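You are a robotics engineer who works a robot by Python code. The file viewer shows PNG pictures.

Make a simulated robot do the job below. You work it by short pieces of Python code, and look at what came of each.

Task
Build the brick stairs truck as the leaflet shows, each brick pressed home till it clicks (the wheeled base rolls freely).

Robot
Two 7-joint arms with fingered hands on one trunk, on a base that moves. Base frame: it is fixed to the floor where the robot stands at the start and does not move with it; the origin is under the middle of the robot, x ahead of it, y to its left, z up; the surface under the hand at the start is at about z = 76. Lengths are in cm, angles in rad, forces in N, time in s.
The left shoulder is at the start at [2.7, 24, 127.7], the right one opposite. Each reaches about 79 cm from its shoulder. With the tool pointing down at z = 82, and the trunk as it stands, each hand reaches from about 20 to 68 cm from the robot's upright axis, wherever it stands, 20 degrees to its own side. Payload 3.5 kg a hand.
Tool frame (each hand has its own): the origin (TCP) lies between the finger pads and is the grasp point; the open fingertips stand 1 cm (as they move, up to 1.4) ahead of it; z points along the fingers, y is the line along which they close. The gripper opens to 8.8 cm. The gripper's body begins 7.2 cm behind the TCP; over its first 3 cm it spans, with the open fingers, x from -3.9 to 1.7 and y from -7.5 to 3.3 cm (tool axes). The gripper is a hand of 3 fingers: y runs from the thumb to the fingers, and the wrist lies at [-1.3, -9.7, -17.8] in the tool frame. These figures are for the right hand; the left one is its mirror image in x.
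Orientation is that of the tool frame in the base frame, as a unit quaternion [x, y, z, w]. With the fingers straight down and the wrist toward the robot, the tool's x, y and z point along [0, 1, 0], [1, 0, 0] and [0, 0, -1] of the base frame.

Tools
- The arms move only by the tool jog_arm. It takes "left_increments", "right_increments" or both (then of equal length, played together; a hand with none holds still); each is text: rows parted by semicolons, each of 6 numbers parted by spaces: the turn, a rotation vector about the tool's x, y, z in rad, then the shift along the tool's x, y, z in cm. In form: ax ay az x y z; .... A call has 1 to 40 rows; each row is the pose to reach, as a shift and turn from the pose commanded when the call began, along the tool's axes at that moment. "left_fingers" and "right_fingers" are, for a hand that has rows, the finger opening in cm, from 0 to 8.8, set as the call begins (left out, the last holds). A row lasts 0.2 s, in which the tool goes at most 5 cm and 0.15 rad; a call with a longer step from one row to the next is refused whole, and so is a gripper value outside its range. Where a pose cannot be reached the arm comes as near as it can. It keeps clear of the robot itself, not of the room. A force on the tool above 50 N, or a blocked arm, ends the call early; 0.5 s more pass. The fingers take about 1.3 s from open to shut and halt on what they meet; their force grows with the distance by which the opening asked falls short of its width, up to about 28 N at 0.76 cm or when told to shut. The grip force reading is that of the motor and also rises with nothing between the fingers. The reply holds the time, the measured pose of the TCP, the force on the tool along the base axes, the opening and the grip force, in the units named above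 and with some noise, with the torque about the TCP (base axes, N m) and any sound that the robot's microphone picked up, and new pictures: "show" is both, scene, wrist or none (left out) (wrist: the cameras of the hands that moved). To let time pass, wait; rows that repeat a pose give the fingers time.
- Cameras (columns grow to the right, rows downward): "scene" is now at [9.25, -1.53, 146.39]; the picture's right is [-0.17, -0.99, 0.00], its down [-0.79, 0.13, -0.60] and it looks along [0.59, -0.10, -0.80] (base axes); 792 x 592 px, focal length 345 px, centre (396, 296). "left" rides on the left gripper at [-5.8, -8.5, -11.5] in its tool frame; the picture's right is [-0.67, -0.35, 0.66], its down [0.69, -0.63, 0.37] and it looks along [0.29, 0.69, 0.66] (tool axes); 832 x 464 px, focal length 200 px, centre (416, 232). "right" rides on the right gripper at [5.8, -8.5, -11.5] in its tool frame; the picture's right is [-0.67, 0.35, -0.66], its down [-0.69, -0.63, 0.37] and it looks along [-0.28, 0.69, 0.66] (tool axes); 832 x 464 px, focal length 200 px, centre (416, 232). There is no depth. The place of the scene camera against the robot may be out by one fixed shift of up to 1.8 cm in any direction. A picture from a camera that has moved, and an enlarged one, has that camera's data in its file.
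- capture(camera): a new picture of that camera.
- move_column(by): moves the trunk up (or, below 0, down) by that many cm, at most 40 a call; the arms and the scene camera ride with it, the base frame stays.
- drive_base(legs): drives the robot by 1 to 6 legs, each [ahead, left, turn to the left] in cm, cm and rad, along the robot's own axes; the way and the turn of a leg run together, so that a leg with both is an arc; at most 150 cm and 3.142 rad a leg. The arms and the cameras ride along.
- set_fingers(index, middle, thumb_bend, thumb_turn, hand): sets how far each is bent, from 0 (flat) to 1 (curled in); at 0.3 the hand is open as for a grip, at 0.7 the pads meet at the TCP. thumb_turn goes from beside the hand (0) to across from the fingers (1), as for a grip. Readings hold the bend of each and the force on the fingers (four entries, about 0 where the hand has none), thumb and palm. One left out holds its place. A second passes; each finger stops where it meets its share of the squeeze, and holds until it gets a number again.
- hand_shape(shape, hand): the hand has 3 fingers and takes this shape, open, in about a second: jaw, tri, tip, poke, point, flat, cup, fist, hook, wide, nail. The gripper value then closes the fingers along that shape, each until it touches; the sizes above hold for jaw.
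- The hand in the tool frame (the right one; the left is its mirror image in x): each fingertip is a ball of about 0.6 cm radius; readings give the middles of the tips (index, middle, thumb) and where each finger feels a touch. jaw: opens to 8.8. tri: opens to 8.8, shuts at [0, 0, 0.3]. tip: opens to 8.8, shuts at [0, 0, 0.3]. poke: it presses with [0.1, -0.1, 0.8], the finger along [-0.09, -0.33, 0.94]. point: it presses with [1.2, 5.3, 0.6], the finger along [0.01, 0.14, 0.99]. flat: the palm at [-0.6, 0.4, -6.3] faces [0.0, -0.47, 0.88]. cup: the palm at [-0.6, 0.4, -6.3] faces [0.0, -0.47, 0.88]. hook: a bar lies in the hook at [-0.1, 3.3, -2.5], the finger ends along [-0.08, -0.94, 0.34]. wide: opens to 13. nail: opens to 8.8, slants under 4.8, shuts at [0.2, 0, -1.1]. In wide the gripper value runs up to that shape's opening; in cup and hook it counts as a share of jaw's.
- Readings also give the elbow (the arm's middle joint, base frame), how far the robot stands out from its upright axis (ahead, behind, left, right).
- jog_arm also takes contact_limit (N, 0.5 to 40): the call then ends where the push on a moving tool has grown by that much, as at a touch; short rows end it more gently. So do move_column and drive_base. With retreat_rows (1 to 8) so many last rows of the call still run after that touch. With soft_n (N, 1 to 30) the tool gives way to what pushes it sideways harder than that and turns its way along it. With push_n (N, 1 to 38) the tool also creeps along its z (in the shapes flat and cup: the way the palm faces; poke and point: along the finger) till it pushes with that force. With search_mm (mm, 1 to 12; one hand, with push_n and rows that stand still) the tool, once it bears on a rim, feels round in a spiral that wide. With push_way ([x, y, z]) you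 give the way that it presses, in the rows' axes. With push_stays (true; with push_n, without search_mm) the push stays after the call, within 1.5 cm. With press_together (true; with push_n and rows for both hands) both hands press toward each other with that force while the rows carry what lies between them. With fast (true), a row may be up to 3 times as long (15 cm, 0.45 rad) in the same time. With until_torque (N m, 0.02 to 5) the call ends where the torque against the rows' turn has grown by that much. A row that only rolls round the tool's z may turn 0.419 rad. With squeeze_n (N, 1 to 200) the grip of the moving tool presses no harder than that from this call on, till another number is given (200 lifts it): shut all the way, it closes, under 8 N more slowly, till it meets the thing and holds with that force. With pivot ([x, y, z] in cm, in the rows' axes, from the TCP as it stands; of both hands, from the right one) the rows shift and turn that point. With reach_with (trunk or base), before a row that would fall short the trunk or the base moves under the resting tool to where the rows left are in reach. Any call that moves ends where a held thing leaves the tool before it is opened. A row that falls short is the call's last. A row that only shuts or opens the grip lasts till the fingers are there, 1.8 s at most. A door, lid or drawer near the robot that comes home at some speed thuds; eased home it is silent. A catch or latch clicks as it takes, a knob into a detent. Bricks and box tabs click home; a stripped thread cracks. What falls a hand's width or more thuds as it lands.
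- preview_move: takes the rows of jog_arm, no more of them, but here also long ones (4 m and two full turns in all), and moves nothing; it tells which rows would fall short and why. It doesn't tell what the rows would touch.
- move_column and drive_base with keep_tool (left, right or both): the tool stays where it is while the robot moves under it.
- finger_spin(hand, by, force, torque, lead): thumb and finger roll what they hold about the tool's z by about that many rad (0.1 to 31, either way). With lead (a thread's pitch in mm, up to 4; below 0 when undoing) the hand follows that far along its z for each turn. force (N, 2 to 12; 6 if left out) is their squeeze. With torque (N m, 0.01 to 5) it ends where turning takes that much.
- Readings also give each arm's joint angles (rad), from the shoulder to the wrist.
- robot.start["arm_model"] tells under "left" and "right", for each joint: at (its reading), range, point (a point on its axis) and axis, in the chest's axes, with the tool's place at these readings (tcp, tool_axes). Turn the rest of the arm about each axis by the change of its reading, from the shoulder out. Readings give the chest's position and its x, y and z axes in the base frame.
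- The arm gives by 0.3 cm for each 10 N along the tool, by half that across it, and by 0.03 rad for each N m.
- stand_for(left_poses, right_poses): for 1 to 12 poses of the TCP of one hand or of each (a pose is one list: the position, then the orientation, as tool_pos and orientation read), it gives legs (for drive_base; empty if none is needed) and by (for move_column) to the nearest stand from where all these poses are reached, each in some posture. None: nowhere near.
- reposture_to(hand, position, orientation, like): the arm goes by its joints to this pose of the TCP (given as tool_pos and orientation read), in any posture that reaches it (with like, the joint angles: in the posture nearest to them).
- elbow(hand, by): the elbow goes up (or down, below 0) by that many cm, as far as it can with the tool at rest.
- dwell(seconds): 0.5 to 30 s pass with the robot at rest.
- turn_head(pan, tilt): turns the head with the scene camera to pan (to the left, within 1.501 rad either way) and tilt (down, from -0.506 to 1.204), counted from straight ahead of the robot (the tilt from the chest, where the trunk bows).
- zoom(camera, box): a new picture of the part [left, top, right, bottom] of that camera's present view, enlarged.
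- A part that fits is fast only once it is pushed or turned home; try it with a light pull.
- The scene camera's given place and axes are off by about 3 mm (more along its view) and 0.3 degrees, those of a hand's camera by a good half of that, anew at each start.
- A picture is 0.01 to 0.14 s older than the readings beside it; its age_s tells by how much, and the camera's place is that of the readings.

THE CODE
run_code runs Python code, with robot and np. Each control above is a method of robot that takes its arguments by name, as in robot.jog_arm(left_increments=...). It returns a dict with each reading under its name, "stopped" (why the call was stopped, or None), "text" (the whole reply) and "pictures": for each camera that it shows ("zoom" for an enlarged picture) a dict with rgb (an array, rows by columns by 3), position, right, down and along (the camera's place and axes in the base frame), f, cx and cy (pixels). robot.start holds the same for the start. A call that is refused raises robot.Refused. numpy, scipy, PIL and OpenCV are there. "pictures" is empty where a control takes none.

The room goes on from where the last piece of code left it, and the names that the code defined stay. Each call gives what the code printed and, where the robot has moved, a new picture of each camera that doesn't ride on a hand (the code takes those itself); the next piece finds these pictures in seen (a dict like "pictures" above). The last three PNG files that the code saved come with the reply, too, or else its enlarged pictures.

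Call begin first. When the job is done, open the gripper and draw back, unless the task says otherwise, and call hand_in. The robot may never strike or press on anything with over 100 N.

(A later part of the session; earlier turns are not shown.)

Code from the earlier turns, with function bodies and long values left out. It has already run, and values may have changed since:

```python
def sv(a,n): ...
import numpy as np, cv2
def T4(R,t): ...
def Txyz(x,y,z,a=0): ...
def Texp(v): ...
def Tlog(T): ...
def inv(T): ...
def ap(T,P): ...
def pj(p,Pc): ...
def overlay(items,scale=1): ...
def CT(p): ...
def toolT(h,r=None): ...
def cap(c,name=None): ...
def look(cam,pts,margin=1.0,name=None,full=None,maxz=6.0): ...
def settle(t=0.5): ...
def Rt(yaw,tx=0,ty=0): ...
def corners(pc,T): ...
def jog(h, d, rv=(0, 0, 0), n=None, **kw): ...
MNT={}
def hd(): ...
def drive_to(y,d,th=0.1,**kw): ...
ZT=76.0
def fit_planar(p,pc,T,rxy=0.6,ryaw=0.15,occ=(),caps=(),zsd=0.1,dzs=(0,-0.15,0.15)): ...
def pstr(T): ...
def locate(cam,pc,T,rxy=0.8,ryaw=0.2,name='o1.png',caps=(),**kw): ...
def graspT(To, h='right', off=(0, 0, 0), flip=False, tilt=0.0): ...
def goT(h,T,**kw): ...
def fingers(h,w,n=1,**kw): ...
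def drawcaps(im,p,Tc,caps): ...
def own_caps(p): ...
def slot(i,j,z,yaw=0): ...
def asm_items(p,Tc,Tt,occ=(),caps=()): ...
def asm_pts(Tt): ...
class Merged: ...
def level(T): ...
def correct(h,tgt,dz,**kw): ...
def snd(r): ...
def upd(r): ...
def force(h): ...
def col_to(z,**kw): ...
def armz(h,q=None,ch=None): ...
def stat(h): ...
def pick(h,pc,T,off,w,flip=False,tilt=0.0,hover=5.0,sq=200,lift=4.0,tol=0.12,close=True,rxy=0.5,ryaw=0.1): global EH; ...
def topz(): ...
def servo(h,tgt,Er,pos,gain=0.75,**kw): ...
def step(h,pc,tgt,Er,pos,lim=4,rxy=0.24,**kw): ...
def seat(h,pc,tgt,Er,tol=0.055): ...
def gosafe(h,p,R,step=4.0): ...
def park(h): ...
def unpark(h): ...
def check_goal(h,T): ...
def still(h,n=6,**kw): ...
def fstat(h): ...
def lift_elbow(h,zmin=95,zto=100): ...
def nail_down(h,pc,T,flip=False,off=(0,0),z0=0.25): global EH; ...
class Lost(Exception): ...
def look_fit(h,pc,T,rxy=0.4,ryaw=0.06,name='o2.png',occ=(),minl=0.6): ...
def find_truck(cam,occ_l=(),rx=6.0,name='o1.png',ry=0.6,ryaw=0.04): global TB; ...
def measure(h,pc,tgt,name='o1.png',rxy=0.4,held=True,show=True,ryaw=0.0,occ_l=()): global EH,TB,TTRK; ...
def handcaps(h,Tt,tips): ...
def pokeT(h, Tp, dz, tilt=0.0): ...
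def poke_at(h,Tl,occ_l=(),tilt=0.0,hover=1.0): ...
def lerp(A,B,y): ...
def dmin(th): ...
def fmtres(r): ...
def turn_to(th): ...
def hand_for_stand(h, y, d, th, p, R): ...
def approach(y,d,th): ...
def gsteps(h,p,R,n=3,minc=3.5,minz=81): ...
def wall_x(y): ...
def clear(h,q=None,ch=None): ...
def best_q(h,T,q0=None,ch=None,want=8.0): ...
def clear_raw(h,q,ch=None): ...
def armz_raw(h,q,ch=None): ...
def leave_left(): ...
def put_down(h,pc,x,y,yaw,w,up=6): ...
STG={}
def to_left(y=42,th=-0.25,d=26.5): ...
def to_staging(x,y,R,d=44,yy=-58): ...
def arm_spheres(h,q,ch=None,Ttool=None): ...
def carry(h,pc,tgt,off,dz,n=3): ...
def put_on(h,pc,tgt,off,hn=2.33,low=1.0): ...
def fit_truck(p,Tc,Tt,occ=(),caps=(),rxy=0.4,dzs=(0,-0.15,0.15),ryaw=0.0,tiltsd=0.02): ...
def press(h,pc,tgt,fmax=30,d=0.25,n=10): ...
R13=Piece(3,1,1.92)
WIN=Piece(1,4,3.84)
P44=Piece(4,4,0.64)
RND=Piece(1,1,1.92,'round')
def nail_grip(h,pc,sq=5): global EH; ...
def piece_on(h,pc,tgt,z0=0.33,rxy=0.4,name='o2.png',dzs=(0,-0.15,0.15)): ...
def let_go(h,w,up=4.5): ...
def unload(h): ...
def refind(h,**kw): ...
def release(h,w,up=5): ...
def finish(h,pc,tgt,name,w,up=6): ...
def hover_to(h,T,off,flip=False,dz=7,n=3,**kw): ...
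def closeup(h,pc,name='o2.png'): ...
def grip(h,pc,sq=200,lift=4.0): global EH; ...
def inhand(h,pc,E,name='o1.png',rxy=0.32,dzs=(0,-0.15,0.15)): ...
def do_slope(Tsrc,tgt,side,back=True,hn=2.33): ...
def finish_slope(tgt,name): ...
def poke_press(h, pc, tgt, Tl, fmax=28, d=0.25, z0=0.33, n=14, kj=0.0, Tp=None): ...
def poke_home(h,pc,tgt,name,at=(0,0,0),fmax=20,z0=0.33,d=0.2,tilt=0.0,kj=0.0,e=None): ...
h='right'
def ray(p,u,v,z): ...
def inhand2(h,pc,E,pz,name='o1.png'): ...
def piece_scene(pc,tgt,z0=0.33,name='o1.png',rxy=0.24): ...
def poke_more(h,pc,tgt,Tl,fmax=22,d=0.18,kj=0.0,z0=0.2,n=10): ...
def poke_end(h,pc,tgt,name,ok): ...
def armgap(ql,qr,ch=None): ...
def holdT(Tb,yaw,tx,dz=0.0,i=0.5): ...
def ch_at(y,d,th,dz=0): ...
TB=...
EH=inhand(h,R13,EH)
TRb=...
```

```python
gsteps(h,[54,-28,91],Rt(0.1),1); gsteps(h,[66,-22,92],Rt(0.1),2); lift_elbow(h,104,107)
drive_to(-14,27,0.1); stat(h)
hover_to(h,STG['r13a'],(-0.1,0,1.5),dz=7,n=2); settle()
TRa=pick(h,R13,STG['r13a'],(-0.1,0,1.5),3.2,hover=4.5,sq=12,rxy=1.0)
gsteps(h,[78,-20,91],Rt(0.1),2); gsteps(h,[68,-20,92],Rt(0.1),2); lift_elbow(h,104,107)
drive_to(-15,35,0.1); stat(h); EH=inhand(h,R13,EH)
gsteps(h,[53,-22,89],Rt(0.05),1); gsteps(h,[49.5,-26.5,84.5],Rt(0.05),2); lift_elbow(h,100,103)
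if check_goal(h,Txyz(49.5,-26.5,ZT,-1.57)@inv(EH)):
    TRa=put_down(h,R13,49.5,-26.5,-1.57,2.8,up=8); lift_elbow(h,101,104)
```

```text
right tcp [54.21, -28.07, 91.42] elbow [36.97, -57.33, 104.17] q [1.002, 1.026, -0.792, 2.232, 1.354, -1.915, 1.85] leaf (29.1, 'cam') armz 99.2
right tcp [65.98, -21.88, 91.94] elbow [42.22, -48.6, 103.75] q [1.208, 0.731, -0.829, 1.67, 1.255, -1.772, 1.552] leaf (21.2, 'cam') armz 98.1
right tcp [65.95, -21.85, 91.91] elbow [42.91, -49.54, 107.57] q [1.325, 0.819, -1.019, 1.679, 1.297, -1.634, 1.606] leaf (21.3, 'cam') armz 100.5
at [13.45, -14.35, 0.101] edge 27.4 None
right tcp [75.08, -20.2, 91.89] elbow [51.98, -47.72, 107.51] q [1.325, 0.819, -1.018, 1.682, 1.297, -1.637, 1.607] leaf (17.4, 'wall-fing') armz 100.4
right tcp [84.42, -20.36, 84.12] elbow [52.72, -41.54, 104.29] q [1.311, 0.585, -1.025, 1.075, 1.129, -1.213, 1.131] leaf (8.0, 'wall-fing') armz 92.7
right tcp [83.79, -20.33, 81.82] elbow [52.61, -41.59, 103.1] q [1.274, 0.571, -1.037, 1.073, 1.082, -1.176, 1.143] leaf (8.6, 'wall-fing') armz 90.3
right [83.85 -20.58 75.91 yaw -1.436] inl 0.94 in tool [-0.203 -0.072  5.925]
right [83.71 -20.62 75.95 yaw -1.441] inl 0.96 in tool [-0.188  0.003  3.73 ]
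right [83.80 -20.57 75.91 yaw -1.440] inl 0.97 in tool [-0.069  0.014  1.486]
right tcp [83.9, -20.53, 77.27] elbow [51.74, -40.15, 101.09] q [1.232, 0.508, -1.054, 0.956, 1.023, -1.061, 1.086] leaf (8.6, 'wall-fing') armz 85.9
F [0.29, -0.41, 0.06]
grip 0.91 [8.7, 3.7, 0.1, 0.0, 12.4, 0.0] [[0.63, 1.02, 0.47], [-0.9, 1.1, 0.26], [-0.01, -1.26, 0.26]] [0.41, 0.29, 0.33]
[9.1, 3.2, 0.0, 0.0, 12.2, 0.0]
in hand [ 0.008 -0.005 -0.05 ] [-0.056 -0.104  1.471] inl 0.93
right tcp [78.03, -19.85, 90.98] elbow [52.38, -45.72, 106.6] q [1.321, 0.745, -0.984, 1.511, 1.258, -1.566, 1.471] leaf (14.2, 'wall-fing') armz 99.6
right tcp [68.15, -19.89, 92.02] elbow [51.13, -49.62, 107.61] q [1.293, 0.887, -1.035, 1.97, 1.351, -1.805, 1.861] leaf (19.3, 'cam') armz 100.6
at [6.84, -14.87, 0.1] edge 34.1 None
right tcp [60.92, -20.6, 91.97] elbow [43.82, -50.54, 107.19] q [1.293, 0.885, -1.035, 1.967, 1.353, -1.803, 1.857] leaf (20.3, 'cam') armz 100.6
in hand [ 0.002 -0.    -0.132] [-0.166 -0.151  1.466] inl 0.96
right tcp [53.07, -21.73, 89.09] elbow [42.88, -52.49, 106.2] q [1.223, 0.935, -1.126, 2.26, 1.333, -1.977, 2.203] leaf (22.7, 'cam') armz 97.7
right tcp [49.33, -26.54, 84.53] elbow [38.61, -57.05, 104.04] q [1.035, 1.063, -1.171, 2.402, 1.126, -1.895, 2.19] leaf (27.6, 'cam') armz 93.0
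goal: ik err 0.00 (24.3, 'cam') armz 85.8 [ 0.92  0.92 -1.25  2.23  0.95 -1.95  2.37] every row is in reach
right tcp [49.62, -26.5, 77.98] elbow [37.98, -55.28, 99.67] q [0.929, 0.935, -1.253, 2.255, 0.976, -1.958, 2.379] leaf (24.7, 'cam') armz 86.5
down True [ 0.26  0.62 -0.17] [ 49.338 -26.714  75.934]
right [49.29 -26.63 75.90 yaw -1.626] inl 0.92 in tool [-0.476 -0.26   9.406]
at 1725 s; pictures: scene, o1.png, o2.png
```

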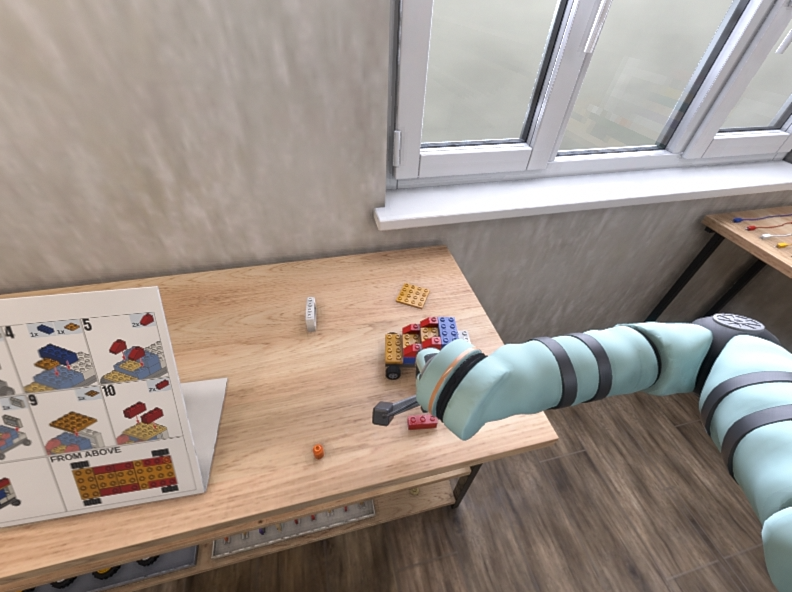

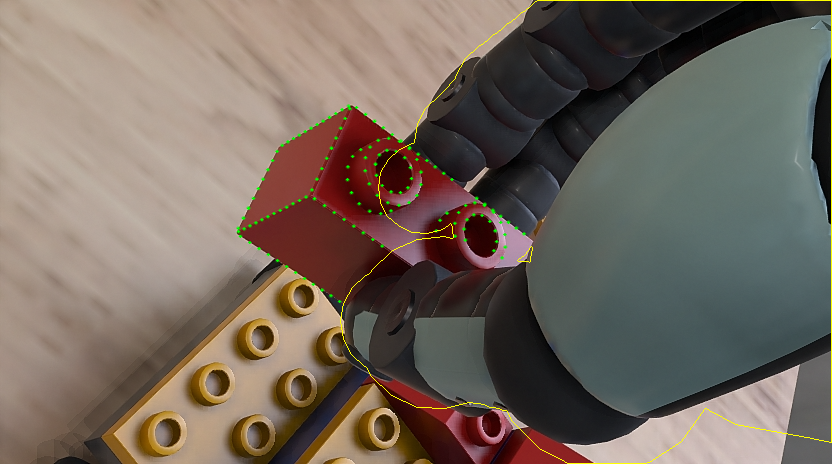

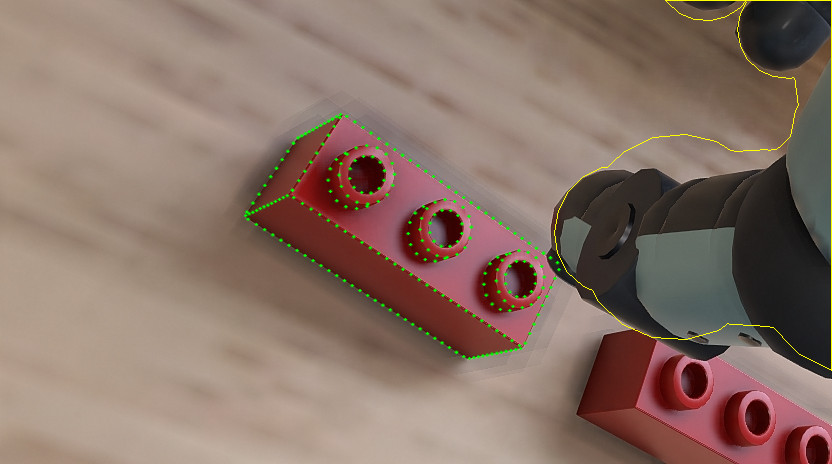

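```python
gsteps(h,[54,-20,89],Rt(0.05),1); gsteps(h,[66,-14,90],Rt(0.0),2); lift_elbow(h,103,106)
upd(robot.hand_shape(shape='tip',hand=h)); fingers(h,7.8,squeeze_n=200)
drive_to(-14,31,0.1); stat(h)
hover_to(h,STG['win'],(0.0,0,3.2),dz=7,n=2); settle()
TW=pick(h,WIN,STG['win'],(0.0,0,3.2),7.8,hover=4.0,sq=12,rxy=1.0,tol=0.1)
```

```text
right tcp [53.9, -20.18, 88.93] elbow [43.09, -50.72, 104.19] q [1.189, 0.852, -1.066, 2.203, 1.349, -2.054, 2.192] leaf (21.1, 'cam') armz 97.8
right tcp [66.07, -14.12, 89.81] elbow [45.89, -42.35, 104.87] q [1.332, 0.592, -1.023, 1.604, 1.243, -1.834, 1.859] leaf (12.5, 'cam') armz 98.6
at [10.16, -13.82, 0.091] edge 30.7 None
right tcp [69.2, -13.51, 89.89] elbow [48.55, -41.56, 104.6] q [1.33, 0.592, -1.023, 1.606, 1.237, -1.833, 1.859] leaf (12.2, 'cam') armz 98.3
right tcp [74.98, -7.97, 85.96] elbow [48.89, -32.99, 104.29] q [1.41, 0.325, -1.061, 1.084, 1.07, -1.55, 1.618] leaf (11.1, 'cam') armz 94.5
right tcp [75.25, -8.17, 83.22] elbow [48.44, -32.79, 103.3] q [1.379, 0.3, -1.077, 1.021, 1.019, -1.461, 1.583] leaf (12.5, 'cam') armz 91.8
right [75.11 -7.94 75.83 yaw -1.579] inl 0.91 in tool [ 0.124 -0.062  7.277]
right [75.19 -8.15 75.89 yaw -1.581] inl 0.90 in tool [-0.011 -0.008  5.357]
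right [75.10 -7.94 75.96 yaw -1.579] inl 0.85 in tool [ 0.019 -0.154  3.199]
right [74.98 -7.84 75.95 yaw -1.575] inl 0.87 in tool [ 0.009 -0.11   3.217]
right [74.90 -8.02 75.88 yaw -1.572] inl 0.88 in tool [ 0.058 -0.103  3.198]
right [74.88 -7.99 75.92 yaw -1.555] inl 0.86 in tool [-0.057 -0.08   3.234]
right tcp [74.98, -7.84, 79.11] elbow [47.92, -32.01, 101.78] q [1.333, 0.253, -1.108, 0.944, 0.937, -1.349, 1.552] leaf (13.1, 'fore') armz 87.7
F [-0.12, 0.16, 0.0]
grip 7.17 [13.5, 0.1, 0.1, 0.0, 11.5, 0.0] [[-0.01, 3.59, 0.54], [-0.78, -0.32, -4.61], [-0.02, -3.81, 0.26]] [1.07, -0.15, 3.21]
[11.4, 0.1, 0.1, 0.0, 11.9, 0.0]
in hand [ 0.03  -0.009 -0.034] [-0.002 -0.28   3.383] inl 0.86
at 1744 s; pictures: scene, o2.png, o1.png
```

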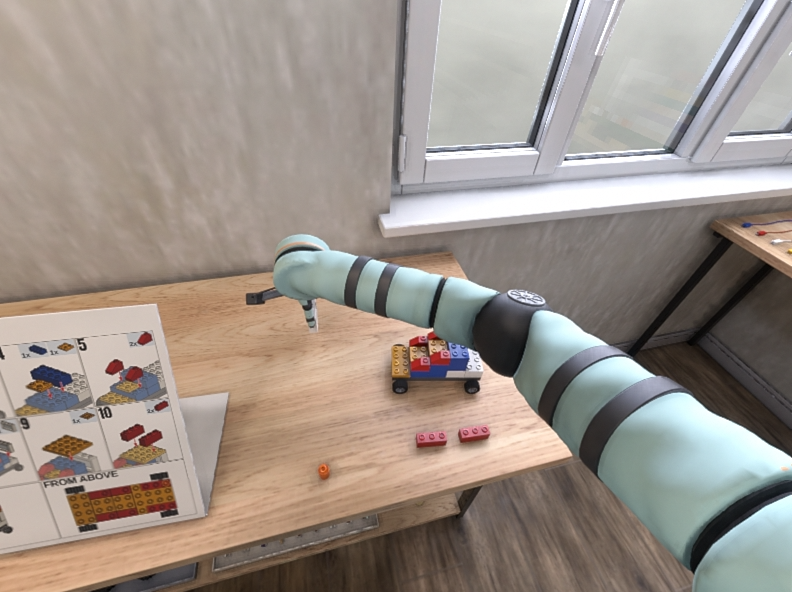

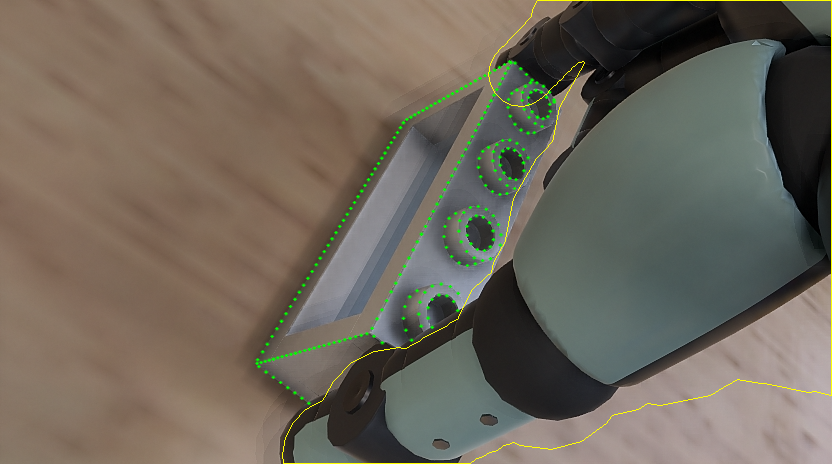

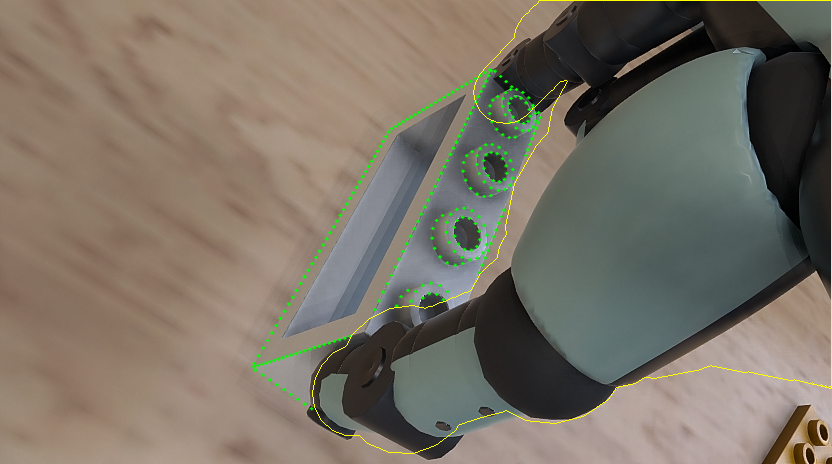

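```python
p=look(h,corners(WIN,toolT(h)@EH),0.3); Tc=MNT[h]
import cv2
img=p['rgb'].copy(); img2=img.copy()
for zs in (0.64,):
    for x,c in ((-0.775,(255,0,0)),(0,(0,255,0)),(0.775,(0,0,255))):
        P=np.array([[x,y,zs] for y in np.linspace(-2.7,2.7,12)]); uv=pj(p,ap(inv(Tc)@EH,P))
        for u,v in uv: cv2.circle(img2,(int(u),int(v)),2,c,-1)
sv(np.vstack([img,img2]),'z1.png')
look('scene',corners(WIN,toolT(h)@EH),0.5,name='z2.png')
```

```text
at 1744 s; pictures: z1.png, z2.png
```

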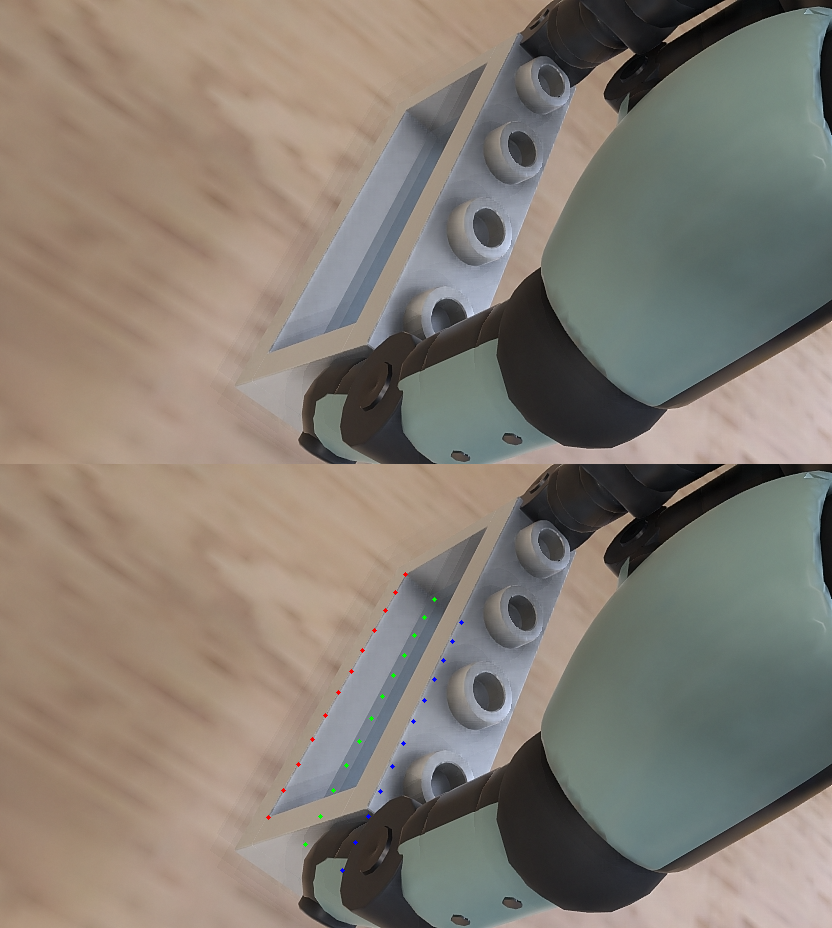

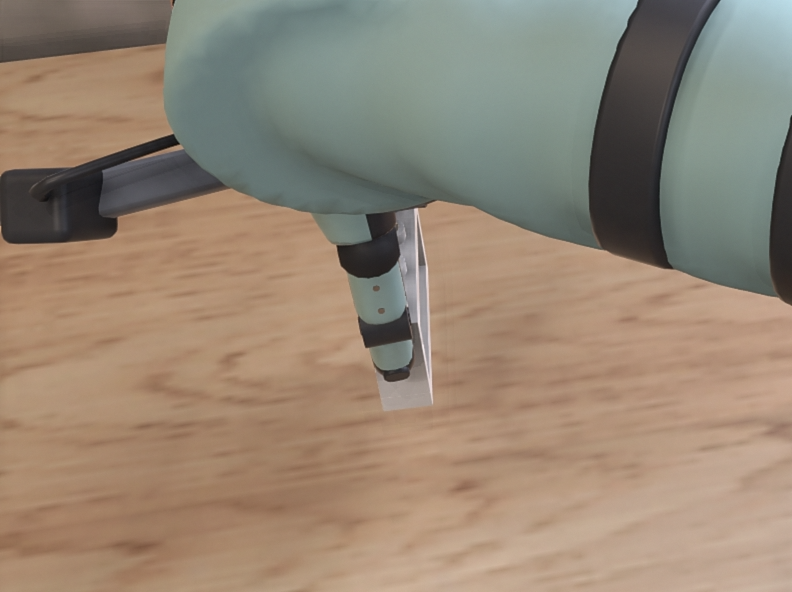

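```python
jog(h,[0,0,8]); gsteps(h,[74,-39,91],Rt(0.27),4); lift_elbow(h,104,107); EH=inhand(h,WIN,EH)
if check_goal(h,Txyz(74,-39,ZT,-1.3)@inv(EH)):
    TW=put_down(h,WIN,74,-39,-1.3,8.4,up=11); lift_elbow(h,103,106)
```

```text
right tcp [74.06, -38.82, 90.7] elbow [40.97, -57.8, 106.82] q [1.026, 1.154, -0.742, 1.578, 1.447, -1.244, 0.806] leaf (20.0, 'wall-fing') armz 99.3
in hand [ 0.035 -0.002 -0.018] [ 0.056 -0.212  3.434] inl 0.88
goal: ik err 0.00 (20.1, 'wall-fing') armz 87.6 [ 0.86  1.02 -0.78  1.46  1.17 -0.97  0.74] every row is in reach
right tcp [74.04, -38.86, 80.1] elbow [39.33, -56.8, 101.74] q [0.874, 1.037, -0.796, 1.473, 1.183, -0.977, 0.756] leaf (20.2, 'wall-fing') armz 88.5
down True [-0.1   0.25  1.4 ] [ 73.954 -38.955  75.981]
right [73.90 -39.00 75.92 yaw -1.291] inl 0.93 in tool [-0.12  -0.507 14.545]
at 1760 s; pictures: scene, o1.png, o2.png
```

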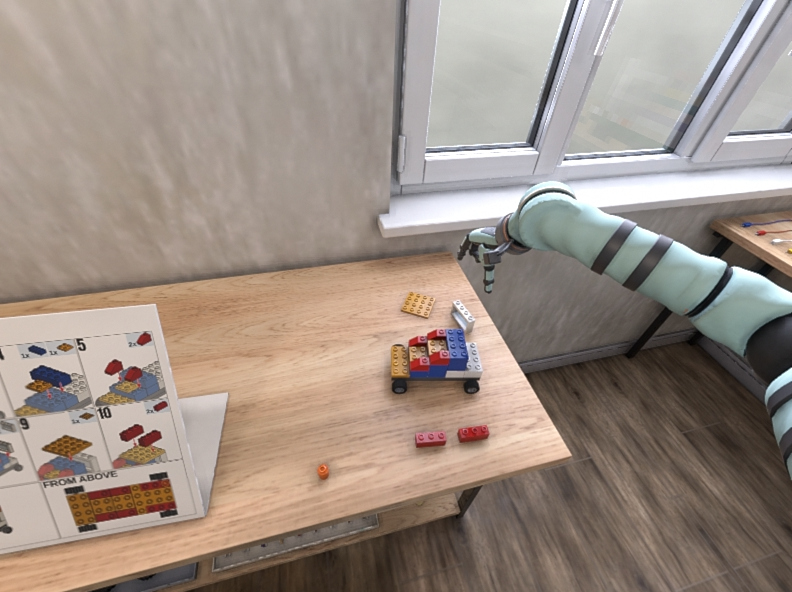

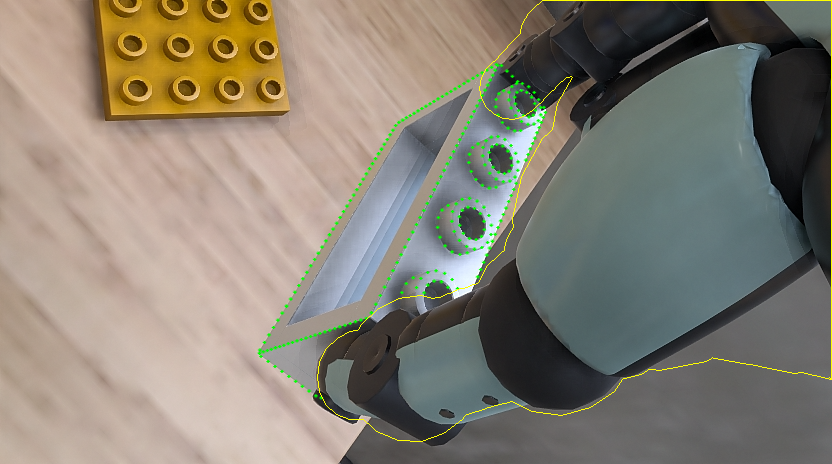

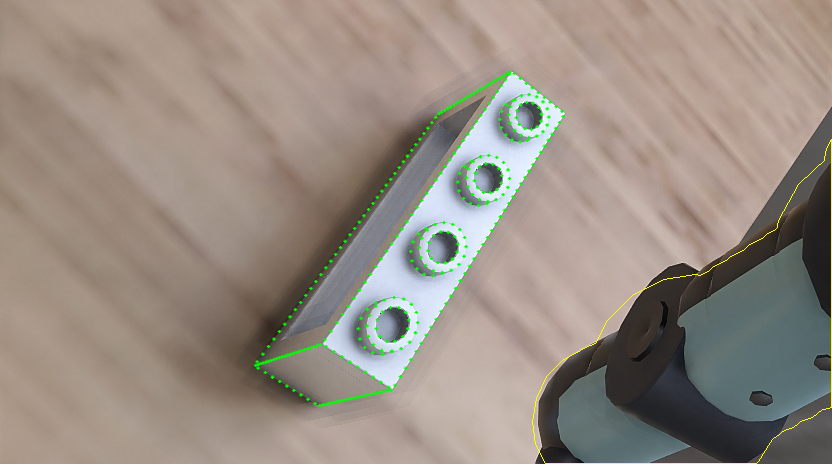

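```python
upd(robot.hand_shape(shape='nail',hand=h)); fingers(h,2.0,squeeze_n=5); fstat(h)
T44=locate('scene',P44,Txyz(80.5,-30.5,ZT,-0.5),0.8,0.12,name='o1.png')
for k in range(4):
    T=T44@Txyz(0,0,0,k*np.pi/2); y=np.arctan2(T[1,1],T[0,1])
    if abs(y)<1.6: print(k,y,best_q(h,graspT(T,h,(0,0,0.4)))[1])
```

```text
[73.91, -39.11, 90.34] w 2.1 F [0.11, 0.47, -0.01] ff [0.0, 0.0, 0.1, 0.0, 0.0, 0.0] tips [[0.21, 1.59, -1.03], [-0.8, -0.29, -3.86], [0.16, -1.67, -1.12]] touch None
scene [80.15 -30.88 75.94 yaw -0.494] inl 0.76 s 0.61
0 1.076861469673875 err 0.64 (15.1, 'wall-fing') armz 84.9 q [ 1.32  0.48 -1.05  0.2   2.34 -1.17 -1.  ] el [ 49. -38. 104.]
3 -0.4939348571210221 err 0.05 (13.6, 'wall-fing') armz 84.8 q [ 1.13  0.52 -0.85  0.92  0.82 -1.42  1.67] el [ 46. -42.  99.]
at 1765 s; pictures: scene, o1.png
```

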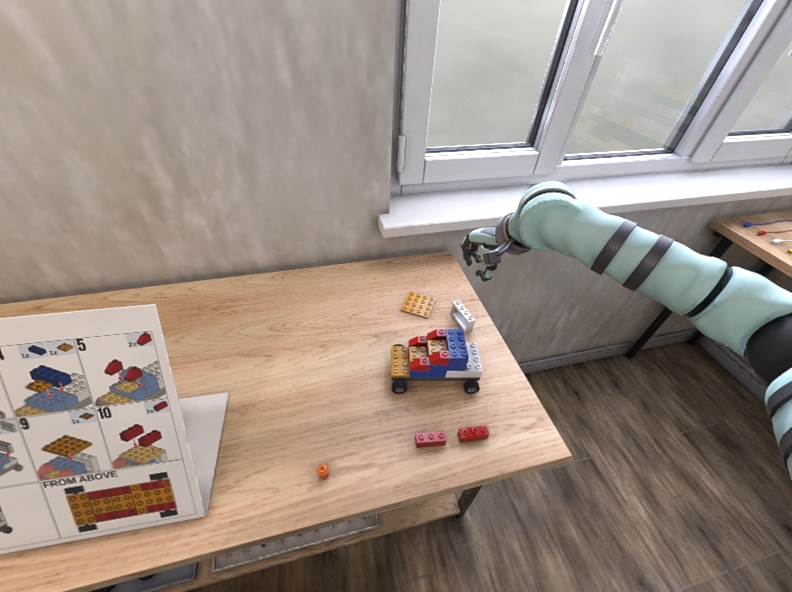

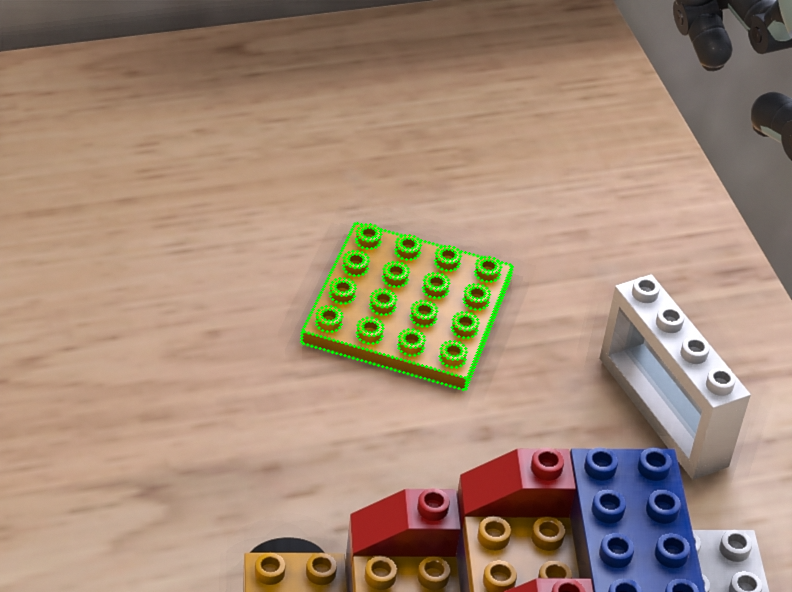

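```python
T44=T44@Txyz(0,0,0,-np.pi/2)
hover_to(h,T44,(0.15,0,0.5),dz=6,n=3); settle()
T44=pick(h,P44,T44,(0.15,0,0.95),2.1,hover=4.0,close=False,rxy=0.7,tol=0.1)
still(h,6,push_n=3); fstat(h); T44,EH,p=look_fit(h,P44,T44,0.2,0.02); print(Tlog(graspT(EH,h,(0.15,0,0))))
```

```text
right tcp [79.96, -30.67, 82.39] elbow [47.37, -44.26, 102.0] q [1.196, 0.632, -0.899, 1.11, 0.998, -1.592, 1.766] leaf (13.9, 'wall-fing') armz 91.0
right tcp [80.18, -31.21, 80.87] elbow [46.83, -43.7, 101.75] q [1.189, 0.616, -0.908, 1.059, 0.979, -1.539, 1.731] leaf (13.6, 'wall-fing') armz 89.5
right [80.11 -30.81 76.01 yaw -2.067] inl 0.89 in tool [ 0.175 -0.316  5.003]
right [79.94 -30.92 75.94 yaw -2.069] inl 0.91 in tool [ 0.168 -0.009  3.061]
right [80.11 -30.83 76.00 yaw -2.068] inl 0.89 in tool [0.081 0.027 0.969]
right tcp [79.9, -30.9, 76.88] elbow [46.8, -42.42, 100.11] q [1.154, 0.564, -0.937, 0.979, 0.892, -1.436, 1.733] leaf (13.9, 'wall-fing') armz 85.5
F [-0.07, -0.09, 0.22]
[79.92, -30.96, 76.19] w 2.13 F [0.36, 0.23, 1.83] ff [0.2, 0.1, 0.0, 0.0, 1.6, 0.0] tips [[0.21, 1.59, -1.03], [-0.8, -0.29, -3.86], [0.05, -1.74, -1.16]] touch [[0.46, 2.29, -0.84], None, [-0.23, -2.27, -0.76]]
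right [79.99 -30.98 75.92 yaw -2.070] inl 0.91 in tool [0.111 0.016 0.332]
[-0.039  0.016  0.331  0.003 -0.001 -0.005]
at 1775 s; pictures: scene, o2.png
```

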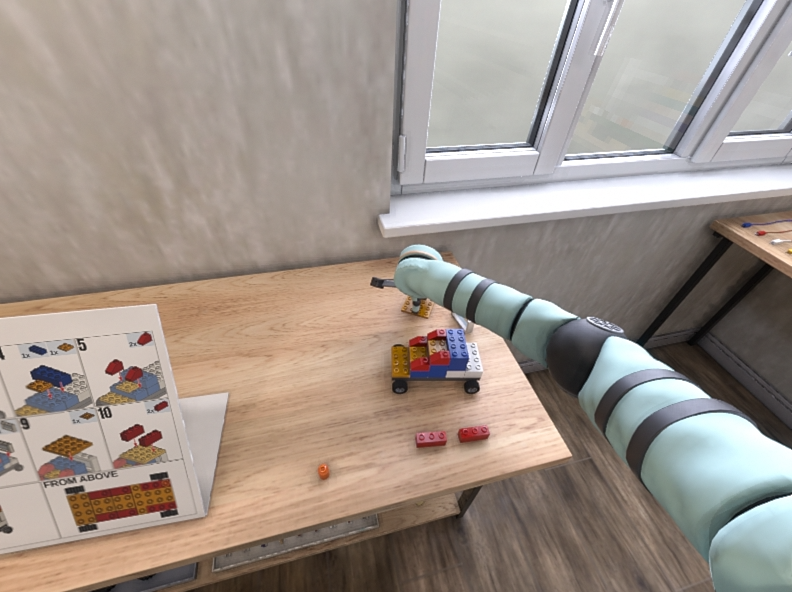

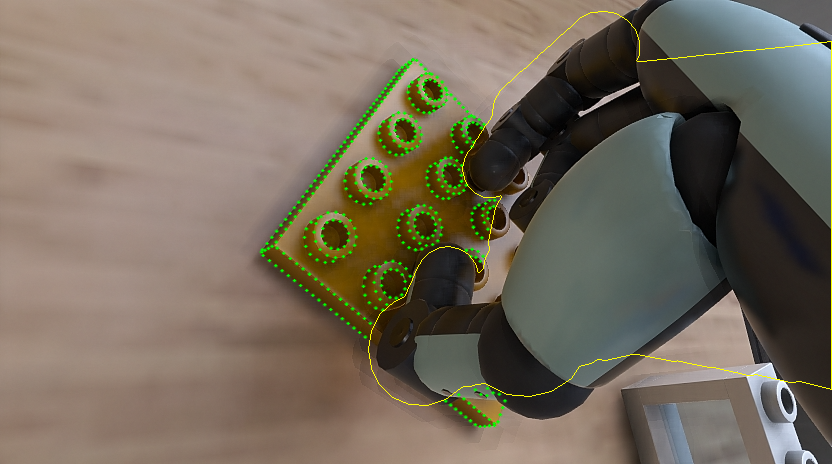

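```python
still(h,8,w=0,squeeze_n=5,push_n=3); fstat(h)
jog(h,[0,0,0.8],n=1); jog(h,[0,0,0.5],n=1); fstat(h); EH=inhand2(h,P44,EH,1.0)
settle(8); fstat(h); EH=inhand2(h,P44,EH,1.0); print(ap(toolT(h),corners(P44,EH))[:,2].min())
```

```text
[79.92, -30.97, 76.18] w 1.47 F [0.29, -0.76, 3.88] ff [9.8, 0.0, 0.1, 0.1, 6.3, 0.0] tips [[0.34, 1.21, -1.01], [-0.72, -0.27, -4.73], [0.15, -1.48, -1.19]] touch [[0.22, 1.02, -0.54], None, [0.44, -1.42, -0.54]]
[79.91, -31.03, 77.36] w 1.41 F [0.12, 0.22, -0.08] ff [7.3, 0.1, 0.0, 0.0, 3.7, 0.0] tips [[0.23, 1.25, -1.05], [-0.71, -0.14, -4.65], [0.15, -1.48, -1.19]] touch [[0.22, 0.91, -0.65], None, [0.3, -1.09, -0.62]]
in hand [-0.014 -0.004  0.012] [ 0.205 -0.002  0.371] inl 0.87
[79.91, -31.04, 77.35] w 1.41 F [-0.07, -0.25, -0.13] ff [7.4, 0.0, 0.1, 0.0, 3.7, 0.1] tips [[0.23, 1.25, -1.05], [-0.71, -0.14, -4.65], [0.15, -1.48, -1.19]] touch [[0.15, 0.84, -0.63], None, [0.29, -1.09, -0.6]]
in hand [-0.014 -0.002  0.012] [0.202 0.003 0.382] inl 0.88
76.91165670999011
at 1788 s; pictures: scene, o1.png
```

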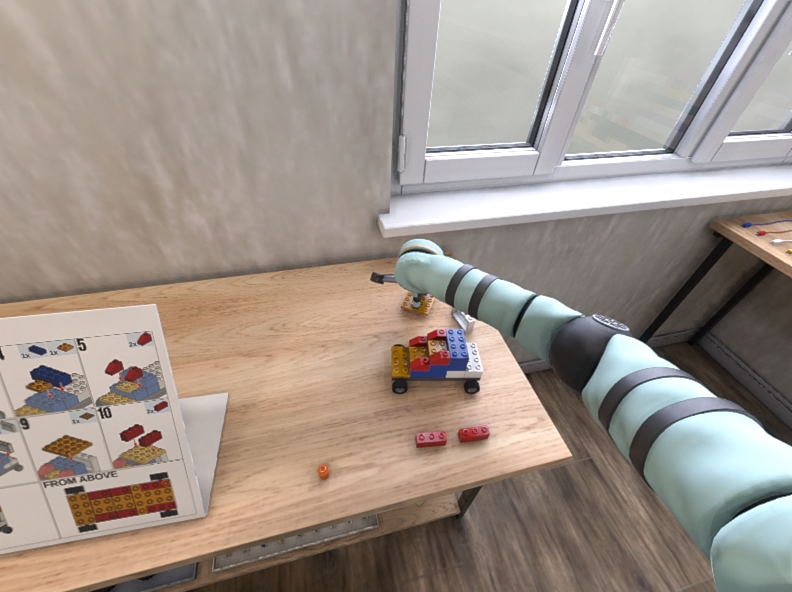

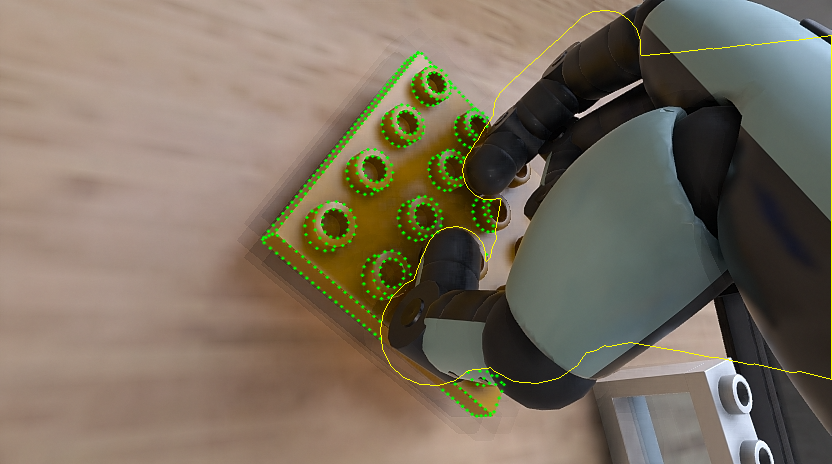

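```python
def R_(x,y,z,yaw): return T4(Rt(yaw),[x,y,z])
PS={'win':R_(74,-39,79.2,0.28),'p44':R_(78,-30,76.3,0.3),'r13b':R_(49.3,-34,77.5,0),'r13b up':R_(52,-34,88,0),'r13a':R_(49.3,-26.6,77.5,0),'rnd':R_(50,-19,78,0.3),'top':R_(59,-35.5,93,-0.12),'slope':graspT(TB@slot(4.7,0,5.76),off=(0,0,0.6))@Texp(np.array([0,0,0,-0.28,0,0]))}
for (y,d,th,dz) in ((-24,30,0.1,5),(-28,29,0.1,7)):
    ch_=ch_at(y,d,th,dz); print('two-arm',y,d,th,dz)
    ql,s=best_q('left',holdT(TB,-1.1,-0.3),[0.6,0.2,-0.5,1.5,1.1,-1.0,-0.3],ch_); print('L',s)
    for k,T in PS.items():
        q,s=best_q(h,T,[1.0,0.6,-1.1,1.6,0.9,-1.6,1.8],ch_); print('  ',k,s,armgap(ql,q,ch_))
```

```text
two-arm -24 30 0.1 5
L err 0.00 (8.0, 'fore') armz 85.9 q [ 0.62  0.01 -0.29  1.42  1.17 -1.3  -0.44] el [31. -0. 91.]
   win err 0.00 (20.0, 'wall-fing') armz 87.6 q [ 0.92  0.82 -0.95  1.43  0.96 -1.01  0.99] el [ 44. -61. 103.] (6.6, 'fing', 'cam')
   p44 err 0.05 (15.2, 'wall-fing') armz 84.7 q [ 1.13  0.53 -1.13  1.    0.96 -0.86  0.95] el [ 48. -51. 103.] (-0.0, 'fing', 'cam')
   r13b err 0.00 (33.0, 'cam') armz 85.9 q [ 0.6   0.81 -1.17  2.24  0.63 -1.88  2.13] el [ 36. -64.  97.] (10.6, 'fing', 'fing')
   r13b up err 0.00 (33.8, 'cam') armz 92.4 q [ 0.55  0.68 -0.74  2.4   1.05 -2.32  2.04] el [ 36. -61.  95.] (9.6, 'fing', 'fing')
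   r13a err 0.00 (25.9, 'cam') armz 85.9 q [ 0.64  0.54 -1.17  2.1   0.68 -2.06  2.17] el [ 37. -56.  94.] (6.8, 'cam', 'hand')
   rnd err 0.00 (21.5, 'cam') armz 86.4 q [ 0.85  0.44 -1.28  1.96  0.7  -1.83  1.95] el [ 42. -52.  96.] (0.8, 'cam', 'hand')
   top err 0.00 (33.4, 'cam') armz 101.4 q [ 1.01  0.96 -0.93  2.26  1.34 -2.13  2.26] el [ 45. -64. 107.] (9.7, 'fing', 'fing')
   slope err 0.00 (27.1, 'cam') armz 91.0 q [ 0.76  0.63 -1.03  2.09  0.62 -2.1   2.18] el [ 41. -58.  97.] (2.7, 'fing', 'fing')
two-arm -28 29 0.1 7
L err 0.00 (8.0, 'fore') armz 86.8 q [ 0.56  0.16 -0.35  1.47  1.28 -1.23 -0.48] el [31.  0. 92.]
   win err 0.00 (20.0, 'wall-fing') armz 87.6 q [ 1.    0.78 -1.13  1.43  0.87 -0.98  1.18] el [ 47. -63. 106.] (6.6, 'fing', 'cam')
   p44 err 0.05 (15.2, 'wall-fing') armz 84.7 q [ 1.14  0.42 -1.18  0.93  0.88 -0.85  1.05] el [ 49. -52. 105.] (-0.0, 'fing', 'cam')
   r13b err 0.00 (33.0, 'cam') armz 85.9 q [ 0.59  0.65 -1.21  2.14  0.58 -1.95  2.16] el [ 37. -64.  96.] (10.6, 'fing', 'fing')
   r13b up err 0.00 (33.8, 'cam') armz 93.4 q [ 0.74  0.68 -1.03  2.34  1.06 -2.33  2.3 ] el [ 42. -63.  99.] (9.6, 'fing', 'fing')
   r13a err 0.00 (25.9, 'cam') armz 85.9 q [ 0.64  0.4  -1.22  1.97  0.62 -2.07  2.2 ] el [ 38. -57.  94.] (6.8, 'cam', 'hand')
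   rnd err 0.00 (21.5, 'cam') armz 86.4 q [ 0.86  0.3  -1.33  1.82  0.65 -1.82  1.98] el [ 43. -52.  97.] (0.8, 'cam', 'hand')
   top err 0.00 (33.4, 'cam') armz 99.6 q [ 0.97  0.78 -0.96  2.22  1.31 -2.29  2.37] el [ 47. -64. 106.] (9.7, 'fing', 'fing')
   slope err 0.00 (27.1, 'cam') armz 90.5 q [ 0.74  0.47 -1.06  2.    0.53 -2.14  2.18] el [ 41. -58.  96.] (2.7, 'fing', 'fing')
at 1788 s; pictures: none, as the robot has not moved
```

```python
jog(h,[0,0,1.5]); gsteps(h,[77.8,-30.3,78.7],Rt(0.6),3)
T=Txyz(77.8,-30.3,ZT,0.6-np.pi/2); goT(h,T@Txyz(0,0,0.7)@inv(EH)); r=jog(h,[0,0,-1.3],n=7,contact_limit=2.0); print(force(h))
fingers(h,2.0); settle(); jog(h,[0,0,1.5],contact_limit=3); jog(h,[0,0,5]); settle(); T44=look_fit(h,P44,T,0.5,0.1)[0]
jog(h,[0,0,8]); lift_elbow(h,103,106)
ch_=ch_at(-26,30,0.1,6); ql,s=best_q('left',holdT(TB,-1.1,-0.3),[0.6,0.2,-0.5,1.5,1.1,-1.0,-0.3],ch_)
for T in (R_(77.8,-30.3,76.3,0.6),R_(47,-20.5,78,0.6),R_(47,-20.5,78,1.0),R_(53,-41,78,0.3),R_(53,-41,88,0.3)):
    q,s=best_q(h,T,[1.0,0.6,-1.1,1.6,0.9,-1.6,1.8],ch_); print(T[:3,3],s,armgap(ql,q,ch_))
print([(k,v) for k,v in vars(RND).items() if k in('h','kind','a','b','cyl')])
```

```text
right tcp [77.9, -30.36, 78.82] elbow [44.95, -49.65, 101.28] q [1.084, 0.796, -0.906, 1.119, 1.477, -0.929, 0.188] leaf (15.8, 'wall-fing') armz 87.5
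[-0.42  0.12  0.42]
right [77.85 -30.24 75.95 yaw -0.981] inl 0.86 in tool [0.253 0.215 6.871]
[ 77.8 -30.3  76.3] err 0.05 (15.8, 'wall-fing') armz 84.7 q [ 1.11  0.48 -1.06  0.88  1.22 -0.74  0.34] el [ 48. -52. 104.] (1.6, 'fing', 'cam')
[ 47.  -20.5  78. ] err 0.00 (23.1, 'fing') armz 86.4 q [ 0.88  0.51 -1.39  2.02  0.62 -1.58  1.71] el [ 43. -55.  98.] (2.7, 'cam', 'fing')
[ 47.  -20.5  78. ] err 0.00 (22.1, 'fing') armz 86.4 q [ 0.98  0.62 -1.44  2.01  0.67 -1.17  1.23] el [ 45. -57. 101.] (2.9, 'cam', 'fing')
[ 53. -41.  78.] err 0.00 (41.2, 'wall-fing') armz 86.4 q [ 0.63  1.08 -1.15  2.19  0.54 -1.27  1.65] el [ 36. -71. 104.] (12.8, 'fing', 'fing')
[ 53. -41.  88.] err 0.00 (41.2, 'wall-fing') armz 96.4 q [ 0.46  1.03 -0.66  2.41  0.94 -1.64  1.49] el [ 34. -72. 103.] (13.6, 'fing', 'fing')
[('h', 1.92), ('kind', 'round'), ('a', 0.775), ('b', 0.775), ('cyl', [(0.0, 0.0, 0.46, 1.92, 2.33), (0, 0, 0.775, 0, 1.92)])]
at 1800 s; pictures: scene, o2.png
```

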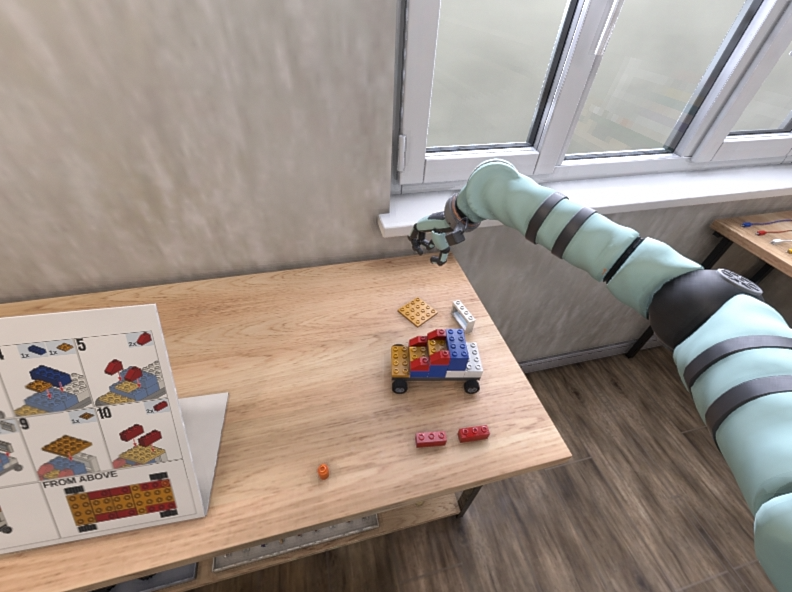

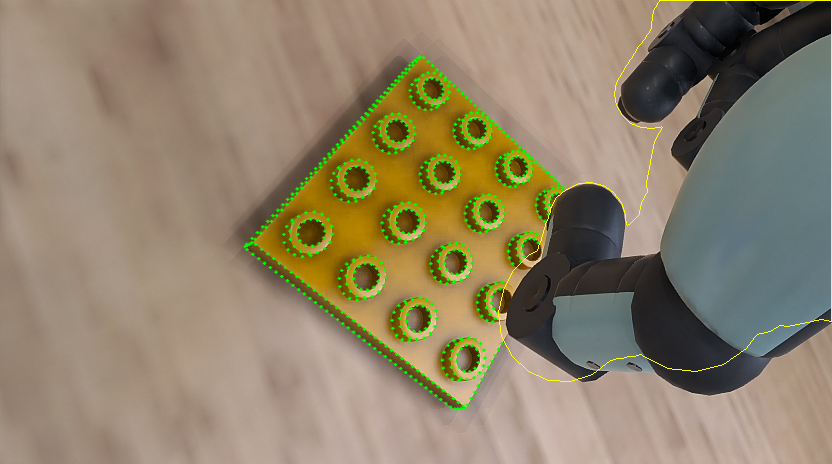

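```python
upd(robot.hand_shape(shape='jaw',hand=h)); fingers(h,3.2,squeeze_n=200)
gsteps(h,[66,-20,92],Rt(0.5),2); lift_elbow(h,103,106)
TO=locate('scene',RND,Txyz(47.2,-9.4,ZT,0.5-np.pi/2),1.2,0.0,name='o1.png'); TO=Txyz(TO[0,3],TO[1,3],ZT,0.5-np.pi/2)
gsteps(h,[54,-13,87],Rt(0.5),2); hover_to(h,TO,(-0.2,0,1.5),dz=6,n=2); settle()
p=look(h,corners(RND,TO),1.5); caps=own_caps(p); T2,info=fit_planar(p,RND,TO,0.8,0.0,caps=caps); print(pstr(T2),info['inl']); sv(drawcaps(overlay([(p,CT(p),RND,T2,[],caps)]),p,CT(p),caps),'o2.png')
```

```text
right tcp [66.03, -19.72, 92.02] elbow [45.89, -51.39, 107.64] q [1.26, 0.939, -0.984, 1.864, 1.372, -1.428, 1.208] leaf (22.7, 'cam') armz 100.7
scene [46.67 -9.79 76.00 yaw -0.945] inl 0.89 s 0.59
right tcp [54.01, -12.62, 87.05] elbow [46.87, -47.44, 103.18] q [1.204, 0.757, -1.148, 2.169, 1.164, -1.709, 1.733] leaf (16.1, 'fing') armz 95.6
right tcp [46.69, -9.62, 83.43] elbow [46.43, -43.21, 99.54] q [1.164, 0.588, -1.297, 2.248, 1.086, -1.916, 2.005] leaf (12.4, 'fing') armz 92.0
[46.65 -9.56 75.84 yaw -1.016] 0.9183673469387755
at 1810 s; pictures: scene, o1.png, o2.png
```

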